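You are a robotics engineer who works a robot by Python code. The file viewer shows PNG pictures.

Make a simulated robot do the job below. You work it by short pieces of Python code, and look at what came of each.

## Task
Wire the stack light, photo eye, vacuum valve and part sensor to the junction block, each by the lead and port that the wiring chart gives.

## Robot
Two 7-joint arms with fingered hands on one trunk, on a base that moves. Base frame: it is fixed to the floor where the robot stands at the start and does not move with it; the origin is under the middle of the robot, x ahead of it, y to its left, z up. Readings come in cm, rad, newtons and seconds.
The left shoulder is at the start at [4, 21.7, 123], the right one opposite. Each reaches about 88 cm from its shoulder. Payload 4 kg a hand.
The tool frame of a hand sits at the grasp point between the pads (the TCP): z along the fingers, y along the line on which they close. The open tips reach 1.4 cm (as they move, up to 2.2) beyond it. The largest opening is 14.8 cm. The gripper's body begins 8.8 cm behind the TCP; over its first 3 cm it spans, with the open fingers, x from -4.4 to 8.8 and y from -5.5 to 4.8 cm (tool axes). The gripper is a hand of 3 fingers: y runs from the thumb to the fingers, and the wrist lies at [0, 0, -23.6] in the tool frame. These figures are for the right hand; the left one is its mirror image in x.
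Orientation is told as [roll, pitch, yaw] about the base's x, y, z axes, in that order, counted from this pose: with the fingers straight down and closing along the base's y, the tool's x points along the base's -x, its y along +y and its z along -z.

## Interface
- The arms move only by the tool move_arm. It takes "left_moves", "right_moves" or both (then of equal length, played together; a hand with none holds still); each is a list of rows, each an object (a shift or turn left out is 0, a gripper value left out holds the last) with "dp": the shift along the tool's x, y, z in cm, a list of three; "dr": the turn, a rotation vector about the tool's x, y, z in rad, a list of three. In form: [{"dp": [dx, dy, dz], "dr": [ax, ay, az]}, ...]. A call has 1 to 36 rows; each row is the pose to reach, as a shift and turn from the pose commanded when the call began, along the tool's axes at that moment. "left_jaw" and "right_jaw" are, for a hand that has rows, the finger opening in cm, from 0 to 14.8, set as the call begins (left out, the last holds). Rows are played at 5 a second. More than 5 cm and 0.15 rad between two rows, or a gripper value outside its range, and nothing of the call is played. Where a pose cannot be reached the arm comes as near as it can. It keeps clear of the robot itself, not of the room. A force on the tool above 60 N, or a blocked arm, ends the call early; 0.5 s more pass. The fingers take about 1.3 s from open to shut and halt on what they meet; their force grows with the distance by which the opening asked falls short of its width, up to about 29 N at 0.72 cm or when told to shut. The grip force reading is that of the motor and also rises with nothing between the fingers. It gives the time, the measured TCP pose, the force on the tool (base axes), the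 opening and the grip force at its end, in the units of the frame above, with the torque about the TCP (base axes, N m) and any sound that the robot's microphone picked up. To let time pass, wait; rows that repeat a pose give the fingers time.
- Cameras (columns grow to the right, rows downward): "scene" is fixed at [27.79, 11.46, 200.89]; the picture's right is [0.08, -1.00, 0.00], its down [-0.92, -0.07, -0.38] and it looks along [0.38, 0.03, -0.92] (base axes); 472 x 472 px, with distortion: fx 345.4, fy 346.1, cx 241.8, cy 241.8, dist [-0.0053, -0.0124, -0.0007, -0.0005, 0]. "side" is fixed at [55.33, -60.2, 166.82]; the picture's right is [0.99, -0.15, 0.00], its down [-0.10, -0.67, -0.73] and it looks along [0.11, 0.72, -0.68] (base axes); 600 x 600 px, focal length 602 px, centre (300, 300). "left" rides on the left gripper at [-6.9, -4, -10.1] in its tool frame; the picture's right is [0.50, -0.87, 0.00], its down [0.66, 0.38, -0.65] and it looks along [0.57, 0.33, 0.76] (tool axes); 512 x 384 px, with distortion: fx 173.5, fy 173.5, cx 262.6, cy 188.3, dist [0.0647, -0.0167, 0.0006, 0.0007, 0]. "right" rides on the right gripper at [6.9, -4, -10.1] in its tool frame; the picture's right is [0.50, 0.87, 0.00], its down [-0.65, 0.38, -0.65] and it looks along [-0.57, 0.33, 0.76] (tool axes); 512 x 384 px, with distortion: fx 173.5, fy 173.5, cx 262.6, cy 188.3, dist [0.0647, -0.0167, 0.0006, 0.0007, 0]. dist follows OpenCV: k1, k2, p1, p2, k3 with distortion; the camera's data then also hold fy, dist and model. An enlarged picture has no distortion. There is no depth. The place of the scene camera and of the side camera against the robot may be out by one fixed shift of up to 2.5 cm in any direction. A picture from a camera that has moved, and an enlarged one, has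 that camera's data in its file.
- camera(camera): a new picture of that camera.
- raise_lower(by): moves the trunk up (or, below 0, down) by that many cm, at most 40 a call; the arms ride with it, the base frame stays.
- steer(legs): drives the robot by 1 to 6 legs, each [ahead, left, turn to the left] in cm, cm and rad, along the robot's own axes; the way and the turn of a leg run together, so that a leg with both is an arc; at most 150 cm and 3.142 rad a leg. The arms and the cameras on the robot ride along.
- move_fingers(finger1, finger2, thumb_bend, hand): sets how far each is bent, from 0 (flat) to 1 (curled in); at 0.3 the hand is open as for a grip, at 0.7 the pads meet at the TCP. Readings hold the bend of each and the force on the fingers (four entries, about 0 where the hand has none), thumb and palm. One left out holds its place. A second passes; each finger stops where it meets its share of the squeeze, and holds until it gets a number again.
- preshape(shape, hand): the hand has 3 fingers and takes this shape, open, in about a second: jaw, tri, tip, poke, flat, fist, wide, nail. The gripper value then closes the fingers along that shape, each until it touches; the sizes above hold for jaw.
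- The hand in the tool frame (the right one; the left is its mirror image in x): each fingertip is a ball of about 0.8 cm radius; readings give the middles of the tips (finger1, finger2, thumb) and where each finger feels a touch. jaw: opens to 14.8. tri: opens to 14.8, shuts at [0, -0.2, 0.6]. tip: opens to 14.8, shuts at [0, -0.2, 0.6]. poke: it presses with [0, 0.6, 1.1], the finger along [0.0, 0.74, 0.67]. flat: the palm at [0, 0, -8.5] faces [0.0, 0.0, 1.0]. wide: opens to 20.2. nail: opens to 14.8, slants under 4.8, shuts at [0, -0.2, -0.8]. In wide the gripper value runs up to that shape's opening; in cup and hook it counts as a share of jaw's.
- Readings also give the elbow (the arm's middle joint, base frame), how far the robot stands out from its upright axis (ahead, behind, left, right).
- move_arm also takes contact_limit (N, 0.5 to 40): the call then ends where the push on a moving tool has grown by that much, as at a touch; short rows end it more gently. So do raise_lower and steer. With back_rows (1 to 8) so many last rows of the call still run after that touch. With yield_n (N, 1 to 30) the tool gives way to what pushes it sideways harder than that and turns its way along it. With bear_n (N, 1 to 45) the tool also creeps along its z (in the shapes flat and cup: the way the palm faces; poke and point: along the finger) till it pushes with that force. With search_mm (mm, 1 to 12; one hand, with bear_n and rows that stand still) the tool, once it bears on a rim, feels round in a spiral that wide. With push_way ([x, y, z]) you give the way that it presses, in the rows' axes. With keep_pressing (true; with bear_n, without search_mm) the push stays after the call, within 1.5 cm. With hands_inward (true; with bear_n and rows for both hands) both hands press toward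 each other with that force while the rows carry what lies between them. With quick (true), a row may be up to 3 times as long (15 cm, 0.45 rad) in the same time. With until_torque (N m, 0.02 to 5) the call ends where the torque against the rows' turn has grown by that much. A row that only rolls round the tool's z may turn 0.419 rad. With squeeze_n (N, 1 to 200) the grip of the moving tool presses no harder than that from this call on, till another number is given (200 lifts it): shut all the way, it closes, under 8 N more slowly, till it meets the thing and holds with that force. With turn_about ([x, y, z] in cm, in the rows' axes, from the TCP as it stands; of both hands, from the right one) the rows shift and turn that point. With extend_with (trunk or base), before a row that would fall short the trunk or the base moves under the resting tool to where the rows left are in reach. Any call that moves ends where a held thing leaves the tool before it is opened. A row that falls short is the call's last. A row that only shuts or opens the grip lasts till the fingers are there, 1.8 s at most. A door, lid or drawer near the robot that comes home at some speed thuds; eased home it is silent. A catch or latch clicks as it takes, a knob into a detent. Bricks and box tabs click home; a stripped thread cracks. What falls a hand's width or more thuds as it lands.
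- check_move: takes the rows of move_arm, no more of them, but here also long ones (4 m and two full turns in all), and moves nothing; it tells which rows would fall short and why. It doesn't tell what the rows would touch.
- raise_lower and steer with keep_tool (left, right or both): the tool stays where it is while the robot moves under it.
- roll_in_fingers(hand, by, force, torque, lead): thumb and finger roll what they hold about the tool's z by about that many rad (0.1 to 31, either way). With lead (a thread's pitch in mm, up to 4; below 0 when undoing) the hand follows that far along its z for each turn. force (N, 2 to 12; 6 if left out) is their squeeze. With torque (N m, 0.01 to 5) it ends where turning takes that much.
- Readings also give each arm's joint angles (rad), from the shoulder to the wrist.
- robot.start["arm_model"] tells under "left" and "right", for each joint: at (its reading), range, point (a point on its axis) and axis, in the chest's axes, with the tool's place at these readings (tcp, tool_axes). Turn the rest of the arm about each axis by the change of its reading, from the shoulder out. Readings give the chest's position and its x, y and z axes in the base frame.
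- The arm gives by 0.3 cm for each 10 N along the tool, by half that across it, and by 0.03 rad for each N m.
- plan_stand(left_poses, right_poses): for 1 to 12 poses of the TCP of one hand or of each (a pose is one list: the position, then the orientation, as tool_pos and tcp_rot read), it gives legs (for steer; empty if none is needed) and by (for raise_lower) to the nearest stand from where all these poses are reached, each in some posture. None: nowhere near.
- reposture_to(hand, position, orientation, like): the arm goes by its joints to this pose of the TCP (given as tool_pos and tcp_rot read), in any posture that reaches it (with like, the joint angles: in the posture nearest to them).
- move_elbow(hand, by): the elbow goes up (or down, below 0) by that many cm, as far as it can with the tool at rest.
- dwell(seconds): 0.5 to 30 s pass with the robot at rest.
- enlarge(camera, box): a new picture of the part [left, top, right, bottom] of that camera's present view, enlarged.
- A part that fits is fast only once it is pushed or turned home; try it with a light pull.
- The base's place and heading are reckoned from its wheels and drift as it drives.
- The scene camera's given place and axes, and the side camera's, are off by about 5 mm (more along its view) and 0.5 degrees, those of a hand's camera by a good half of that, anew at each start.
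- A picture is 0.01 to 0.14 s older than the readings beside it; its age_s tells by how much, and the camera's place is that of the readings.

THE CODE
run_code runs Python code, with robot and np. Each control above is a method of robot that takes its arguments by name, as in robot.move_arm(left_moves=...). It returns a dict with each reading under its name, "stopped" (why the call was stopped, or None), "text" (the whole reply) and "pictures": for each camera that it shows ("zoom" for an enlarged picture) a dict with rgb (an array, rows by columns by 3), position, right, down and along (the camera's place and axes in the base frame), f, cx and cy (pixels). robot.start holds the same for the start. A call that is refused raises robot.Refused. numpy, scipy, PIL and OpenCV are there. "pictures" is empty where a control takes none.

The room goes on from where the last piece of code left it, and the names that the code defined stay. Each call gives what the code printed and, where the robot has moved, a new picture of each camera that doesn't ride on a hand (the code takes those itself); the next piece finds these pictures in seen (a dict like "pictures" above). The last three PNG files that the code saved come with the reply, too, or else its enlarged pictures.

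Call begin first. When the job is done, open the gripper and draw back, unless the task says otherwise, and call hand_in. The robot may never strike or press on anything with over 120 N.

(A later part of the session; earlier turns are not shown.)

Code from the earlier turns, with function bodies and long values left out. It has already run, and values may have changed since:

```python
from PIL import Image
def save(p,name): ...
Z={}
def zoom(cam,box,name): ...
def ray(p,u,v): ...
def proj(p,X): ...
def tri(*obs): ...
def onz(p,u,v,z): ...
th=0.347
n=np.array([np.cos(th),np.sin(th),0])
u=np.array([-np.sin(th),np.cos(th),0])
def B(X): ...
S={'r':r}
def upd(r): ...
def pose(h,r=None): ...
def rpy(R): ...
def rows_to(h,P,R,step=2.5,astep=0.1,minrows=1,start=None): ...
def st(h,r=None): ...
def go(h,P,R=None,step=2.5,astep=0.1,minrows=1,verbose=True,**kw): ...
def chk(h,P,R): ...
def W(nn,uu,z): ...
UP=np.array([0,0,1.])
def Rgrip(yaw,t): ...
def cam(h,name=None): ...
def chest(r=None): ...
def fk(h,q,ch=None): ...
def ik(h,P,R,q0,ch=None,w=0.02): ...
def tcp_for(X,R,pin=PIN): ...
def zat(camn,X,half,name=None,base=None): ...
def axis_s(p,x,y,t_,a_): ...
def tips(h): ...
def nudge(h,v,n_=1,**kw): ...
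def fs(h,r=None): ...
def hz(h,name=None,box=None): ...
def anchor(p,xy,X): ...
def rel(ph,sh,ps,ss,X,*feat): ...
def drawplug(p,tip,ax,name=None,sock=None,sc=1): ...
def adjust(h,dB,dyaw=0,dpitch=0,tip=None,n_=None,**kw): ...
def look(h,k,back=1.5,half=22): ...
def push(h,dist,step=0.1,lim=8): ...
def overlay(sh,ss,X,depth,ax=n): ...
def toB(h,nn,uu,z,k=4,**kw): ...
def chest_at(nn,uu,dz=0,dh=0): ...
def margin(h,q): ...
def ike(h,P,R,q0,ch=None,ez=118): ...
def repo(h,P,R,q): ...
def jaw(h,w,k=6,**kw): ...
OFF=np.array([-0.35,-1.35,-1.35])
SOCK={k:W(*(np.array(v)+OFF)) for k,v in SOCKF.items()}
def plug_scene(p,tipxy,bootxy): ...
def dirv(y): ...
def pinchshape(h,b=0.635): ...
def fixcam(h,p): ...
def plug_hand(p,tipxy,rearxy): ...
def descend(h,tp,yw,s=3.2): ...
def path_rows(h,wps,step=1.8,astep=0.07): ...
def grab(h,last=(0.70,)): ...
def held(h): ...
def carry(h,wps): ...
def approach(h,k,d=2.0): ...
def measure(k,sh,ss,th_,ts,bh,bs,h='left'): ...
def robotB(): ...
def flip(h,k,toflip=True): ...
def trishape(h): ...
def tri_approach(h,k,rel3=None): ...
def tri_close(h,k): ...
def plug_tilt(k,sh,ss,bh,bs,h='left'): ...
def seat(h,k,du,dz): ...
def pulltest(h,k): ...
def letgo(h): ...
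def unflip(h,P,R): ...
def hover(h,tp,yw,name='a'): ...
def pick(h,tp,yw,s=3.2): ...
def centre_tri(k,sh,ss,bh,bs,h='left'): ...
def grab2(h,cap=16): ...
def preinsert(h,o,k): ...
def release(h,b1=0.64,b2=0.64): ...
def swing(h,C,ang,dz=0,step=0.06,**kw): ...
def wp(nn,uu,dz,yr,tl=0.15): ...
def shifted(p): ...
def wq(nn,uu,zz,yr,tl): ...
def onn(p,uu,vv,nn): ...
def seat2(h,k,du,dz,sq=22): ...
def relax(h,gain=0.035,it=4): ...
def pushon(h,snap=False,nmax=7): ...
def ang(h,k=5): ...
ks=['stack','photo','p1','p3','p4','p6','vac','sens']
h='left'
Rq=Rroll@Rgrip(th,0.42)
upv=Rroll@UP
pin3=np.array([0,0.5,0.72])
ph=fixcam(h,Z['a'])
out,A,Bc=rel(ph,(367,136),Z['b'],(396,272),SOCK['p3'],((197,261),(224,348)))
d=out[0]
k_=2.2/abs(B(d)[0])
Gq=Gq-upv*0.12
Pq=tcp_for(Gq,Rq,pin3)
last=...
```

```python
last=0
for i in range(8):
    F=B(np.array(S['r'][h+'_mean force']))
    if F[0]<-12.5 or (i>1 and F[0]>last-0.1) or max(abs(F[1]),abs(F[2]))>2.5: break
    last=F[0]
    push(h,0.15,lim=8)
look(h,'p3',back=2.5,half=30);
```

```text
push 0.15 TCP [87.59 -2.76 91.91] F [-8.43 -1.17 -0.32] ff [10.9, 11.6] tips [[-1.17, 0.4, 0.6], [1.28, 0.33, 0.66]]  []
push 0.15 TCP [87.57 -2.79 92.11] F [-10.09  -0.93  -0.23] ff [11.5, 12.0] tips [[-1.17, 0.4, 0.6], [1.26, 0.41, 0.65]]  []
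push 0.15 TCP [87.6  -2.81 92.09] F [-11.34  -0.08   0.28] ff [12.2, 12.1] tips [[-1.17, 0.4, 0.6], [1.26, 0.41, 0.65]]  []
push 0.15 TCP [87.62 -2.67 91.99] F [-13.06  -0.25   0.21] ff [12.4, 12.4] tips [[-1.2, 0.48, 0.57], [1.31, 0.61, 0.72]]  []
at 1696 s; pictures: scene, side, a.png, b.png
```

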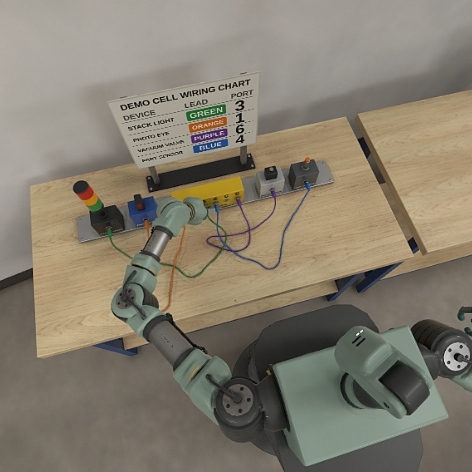

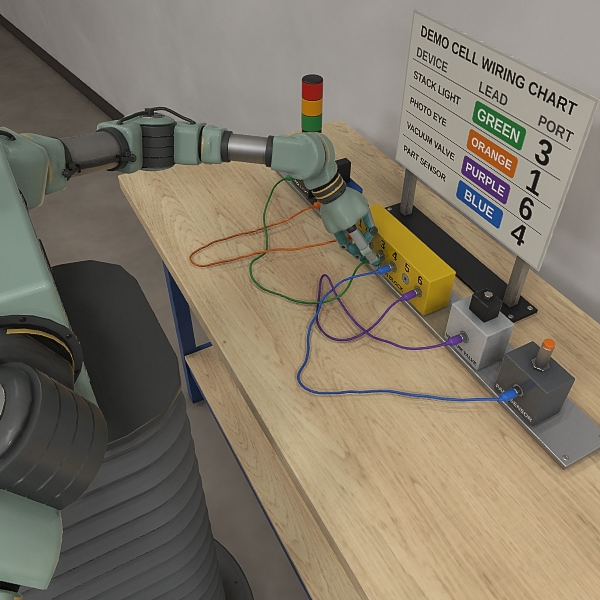

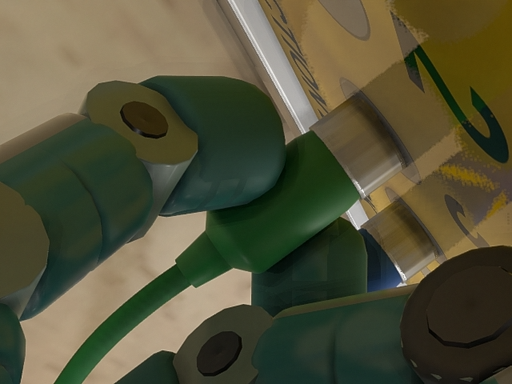

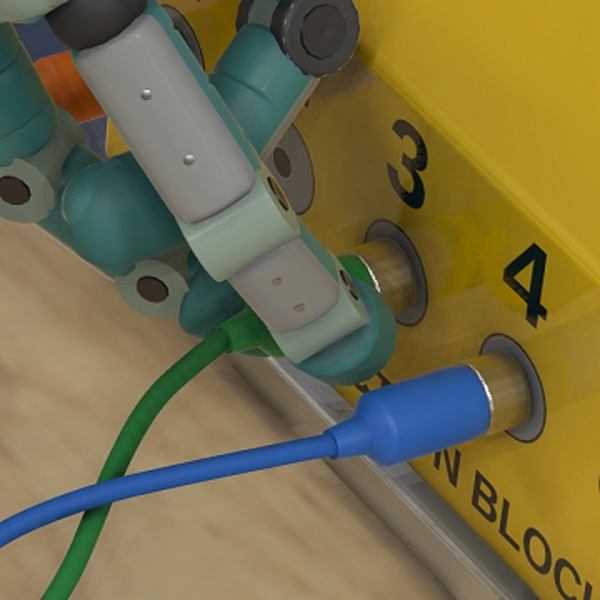

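```python
nudge(h,-n*0.45,4);upd(robot.dwell(seconds=0.5));st(h)
upd(robot.move_fingers(finger1=0.64,finger2=0.64,hand=h));upd(robot.dwell(seconds=0.5));fs(h)
nudge(h,upv*5-n*0.8,8,contact_limit=3);st(h);fs(h)
go(h,W(84,-3,101),Rgrip(th,0.3),step=1.2,contact_limit=4)
go(h,W(86.1,-8,99),Rgrip(th,0.2),step=1.2,contact_limit=4)
upd(robot.dwell(seconds=3))
c_=cam('left');print(B(np.array(c_['position'])))
tiles=[zat('left',SOCK[k_]-1.2*n,20)['rgb'] for k_ in ('p3','p4')]
Image.fromarray(np.hstack(tiles)).save('d.png')
```

```text
left pos [83.28, 27.27, 92.09] B [87.59 -2.68 92.09] rpy [-0.416, 0.452, 1.921] F [-6.79, -2.18, -0.06] stop None
tips [[-1.69, 0.85, 0.57], [1.69, 0.94, 0.58]] bend [0.64, 0.64, 1.0] ff [0.0, 0.0, 0.1, 0.0, 0.1, 0.1] touch None grip 0.0 F [-0.7, 0.1, -0.8] None
left pos [81.98, 29.11, 96.57] B [86.99 -0.5  96.57] rpy [-0.421, 0.455, 1.923] F [0.2, -0.6, -0.2] stop None
tips [[-1.69, 0.85, 0.57], [1.69, 0.94, 0.58]] bend [0.64, 0.64, 1.0] ff [0.0, 0.0, 0.0, 0.2, 0.0, 0.1] touch None grip 0.0 F [0.2, -0.6, -0.2] None
left pos [79.9, 25.82, 101.09] B [ 83.92  -2.89 101.09] rpy [-0.298, 0.0, 1.916] F [-0.4, 0.5, -0.8] stop None
   err [ 0.11 -0.07 -0.09] 0.003
left pos [83.7, 21.63, 99.03] B [86.07 -8.12 99.03] rpy [-0.204, -0.002, 1.913] F [-0.3, -0.8, 0.4] stop None
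   err [-0.01  0.13 -0.03] 0.007
[ 88.01  -1.29 109.93]
at 1710 s; pictures: scene, side, d.png
```

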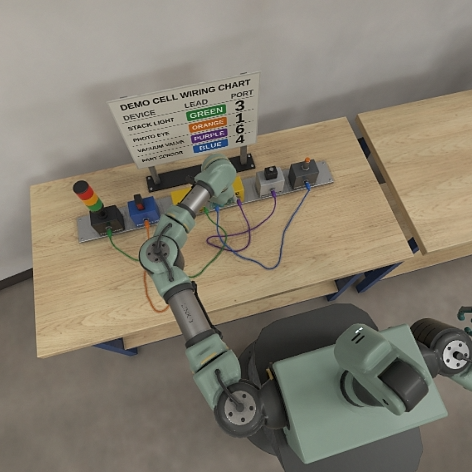

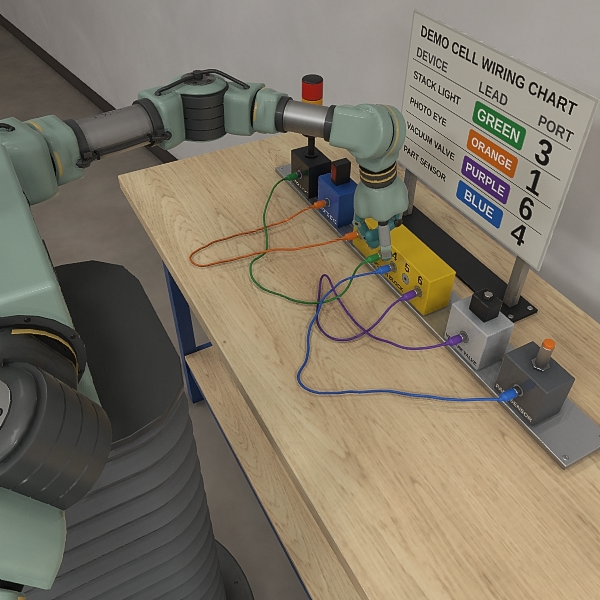

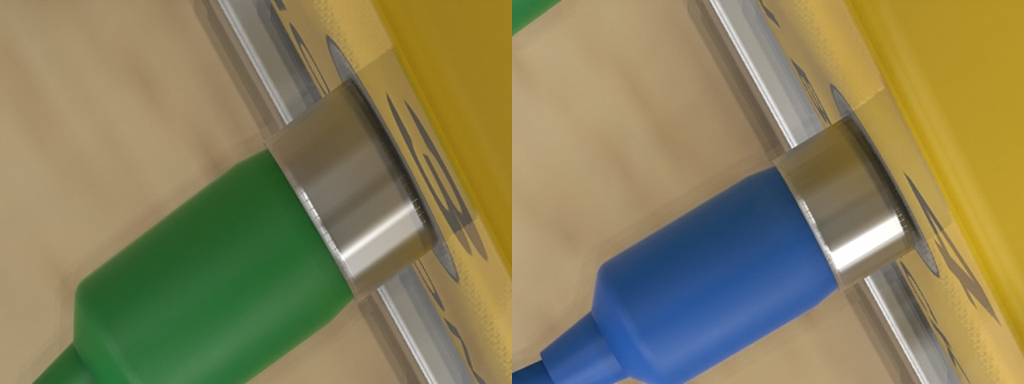

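```python
go(h,W(74,-6,108),Rgrip(th,0.5))
go(h,W(56,2,114),Rgrip(th,0.5))
upd(robot.preshape(shape='jaw',hand=h));jaw(h,10,k=6,squeeze_n=200)
upd(robot.steer(legs=[[-12,0,0]]));print(robotB(),S['r']['stopped'])
upd(robot.dwell(seconds=5))
cen={'stack':(217,183),'photo':(219,181),'p1':(217,186),'p3':(227,182),'p4':(223,187),'p6':(223,184),'vac':(222,178),'sens':(224,183)}
tiles=[]
for k_ in ks:
    q_=zat('side',SOCK[k_]-1.0*n-W(*OFF),14)
    A=anchor(shifted(q_),(cen[k_][0]*600/380,cen[k_][1]*600/380),SOCK[k_])
    im=drawplug(A,SOCK[k_]+1.0*n,n,sc=0.7);tiles.append(np.array(im))
Image.fromarray(np.vstack([np.hstack(tiles[:4]),np.hstack(tiles[4:])])).save('d.png')
zat('scene',W(80,-4,88)-W(*OFF),130,'a');
```

```text
left pos [71.72, 19.64, 107.87] B [ 74.12  -5.92 107.87] rpy [-0.494, 0.001, 1.923] F [-0.4, 0.2, 0.1] stop None
   err [-0.09 -0.12  0.13] 0.008
left pos [58.56, 20.38, 112.01] B [ 62.    -0.75 112.01] rpy [-0.499, 0.001, 1.923] F [-0.7, 0.3, -1.1] stop None
   err [-6.58  0.55  1.99] 0.005
[  9.1  -20.51   0.  ] None
at 1724 s; pictures: scene, side, d.png, a.png
```

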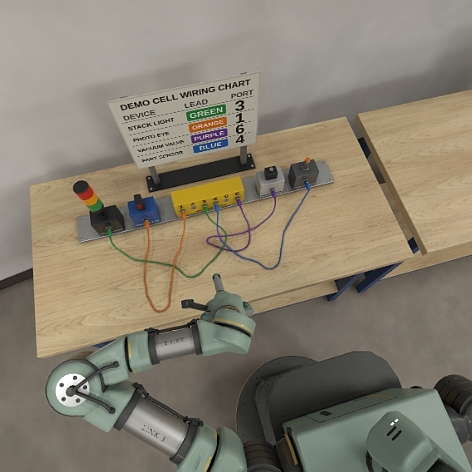

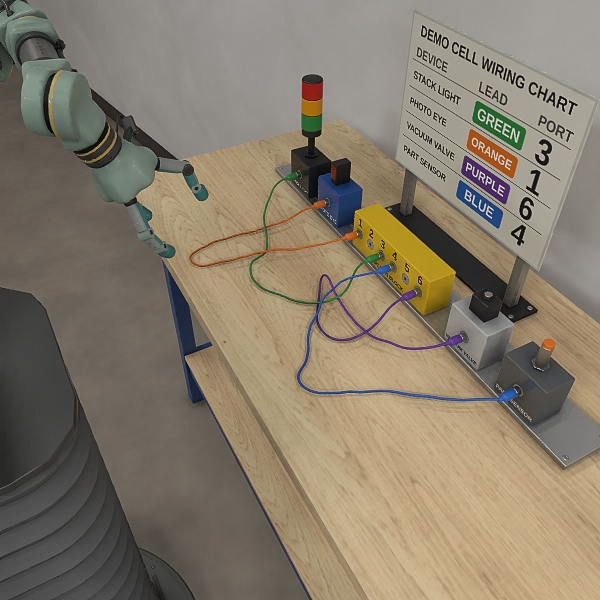

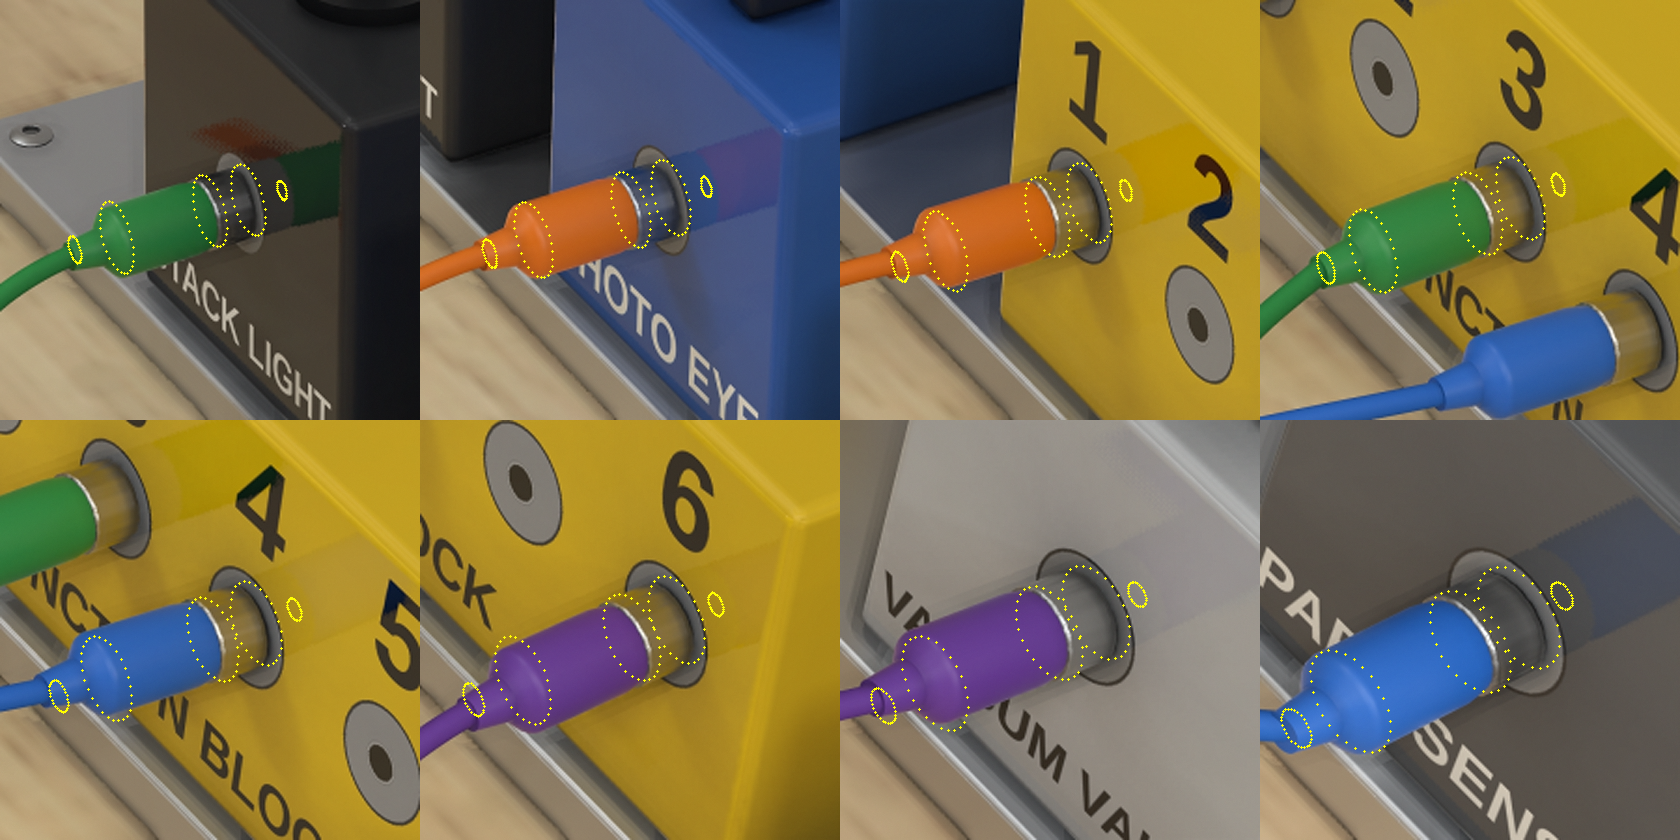

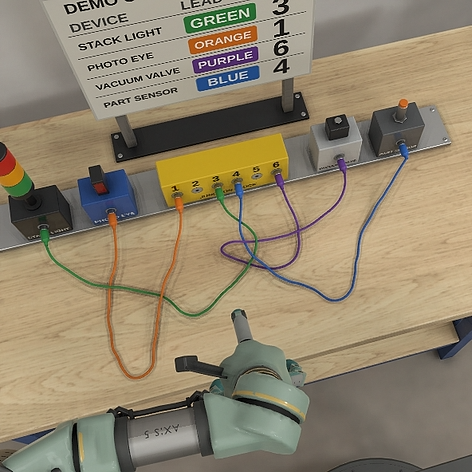

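Request:
hand_in()

```text
Handed in.
```

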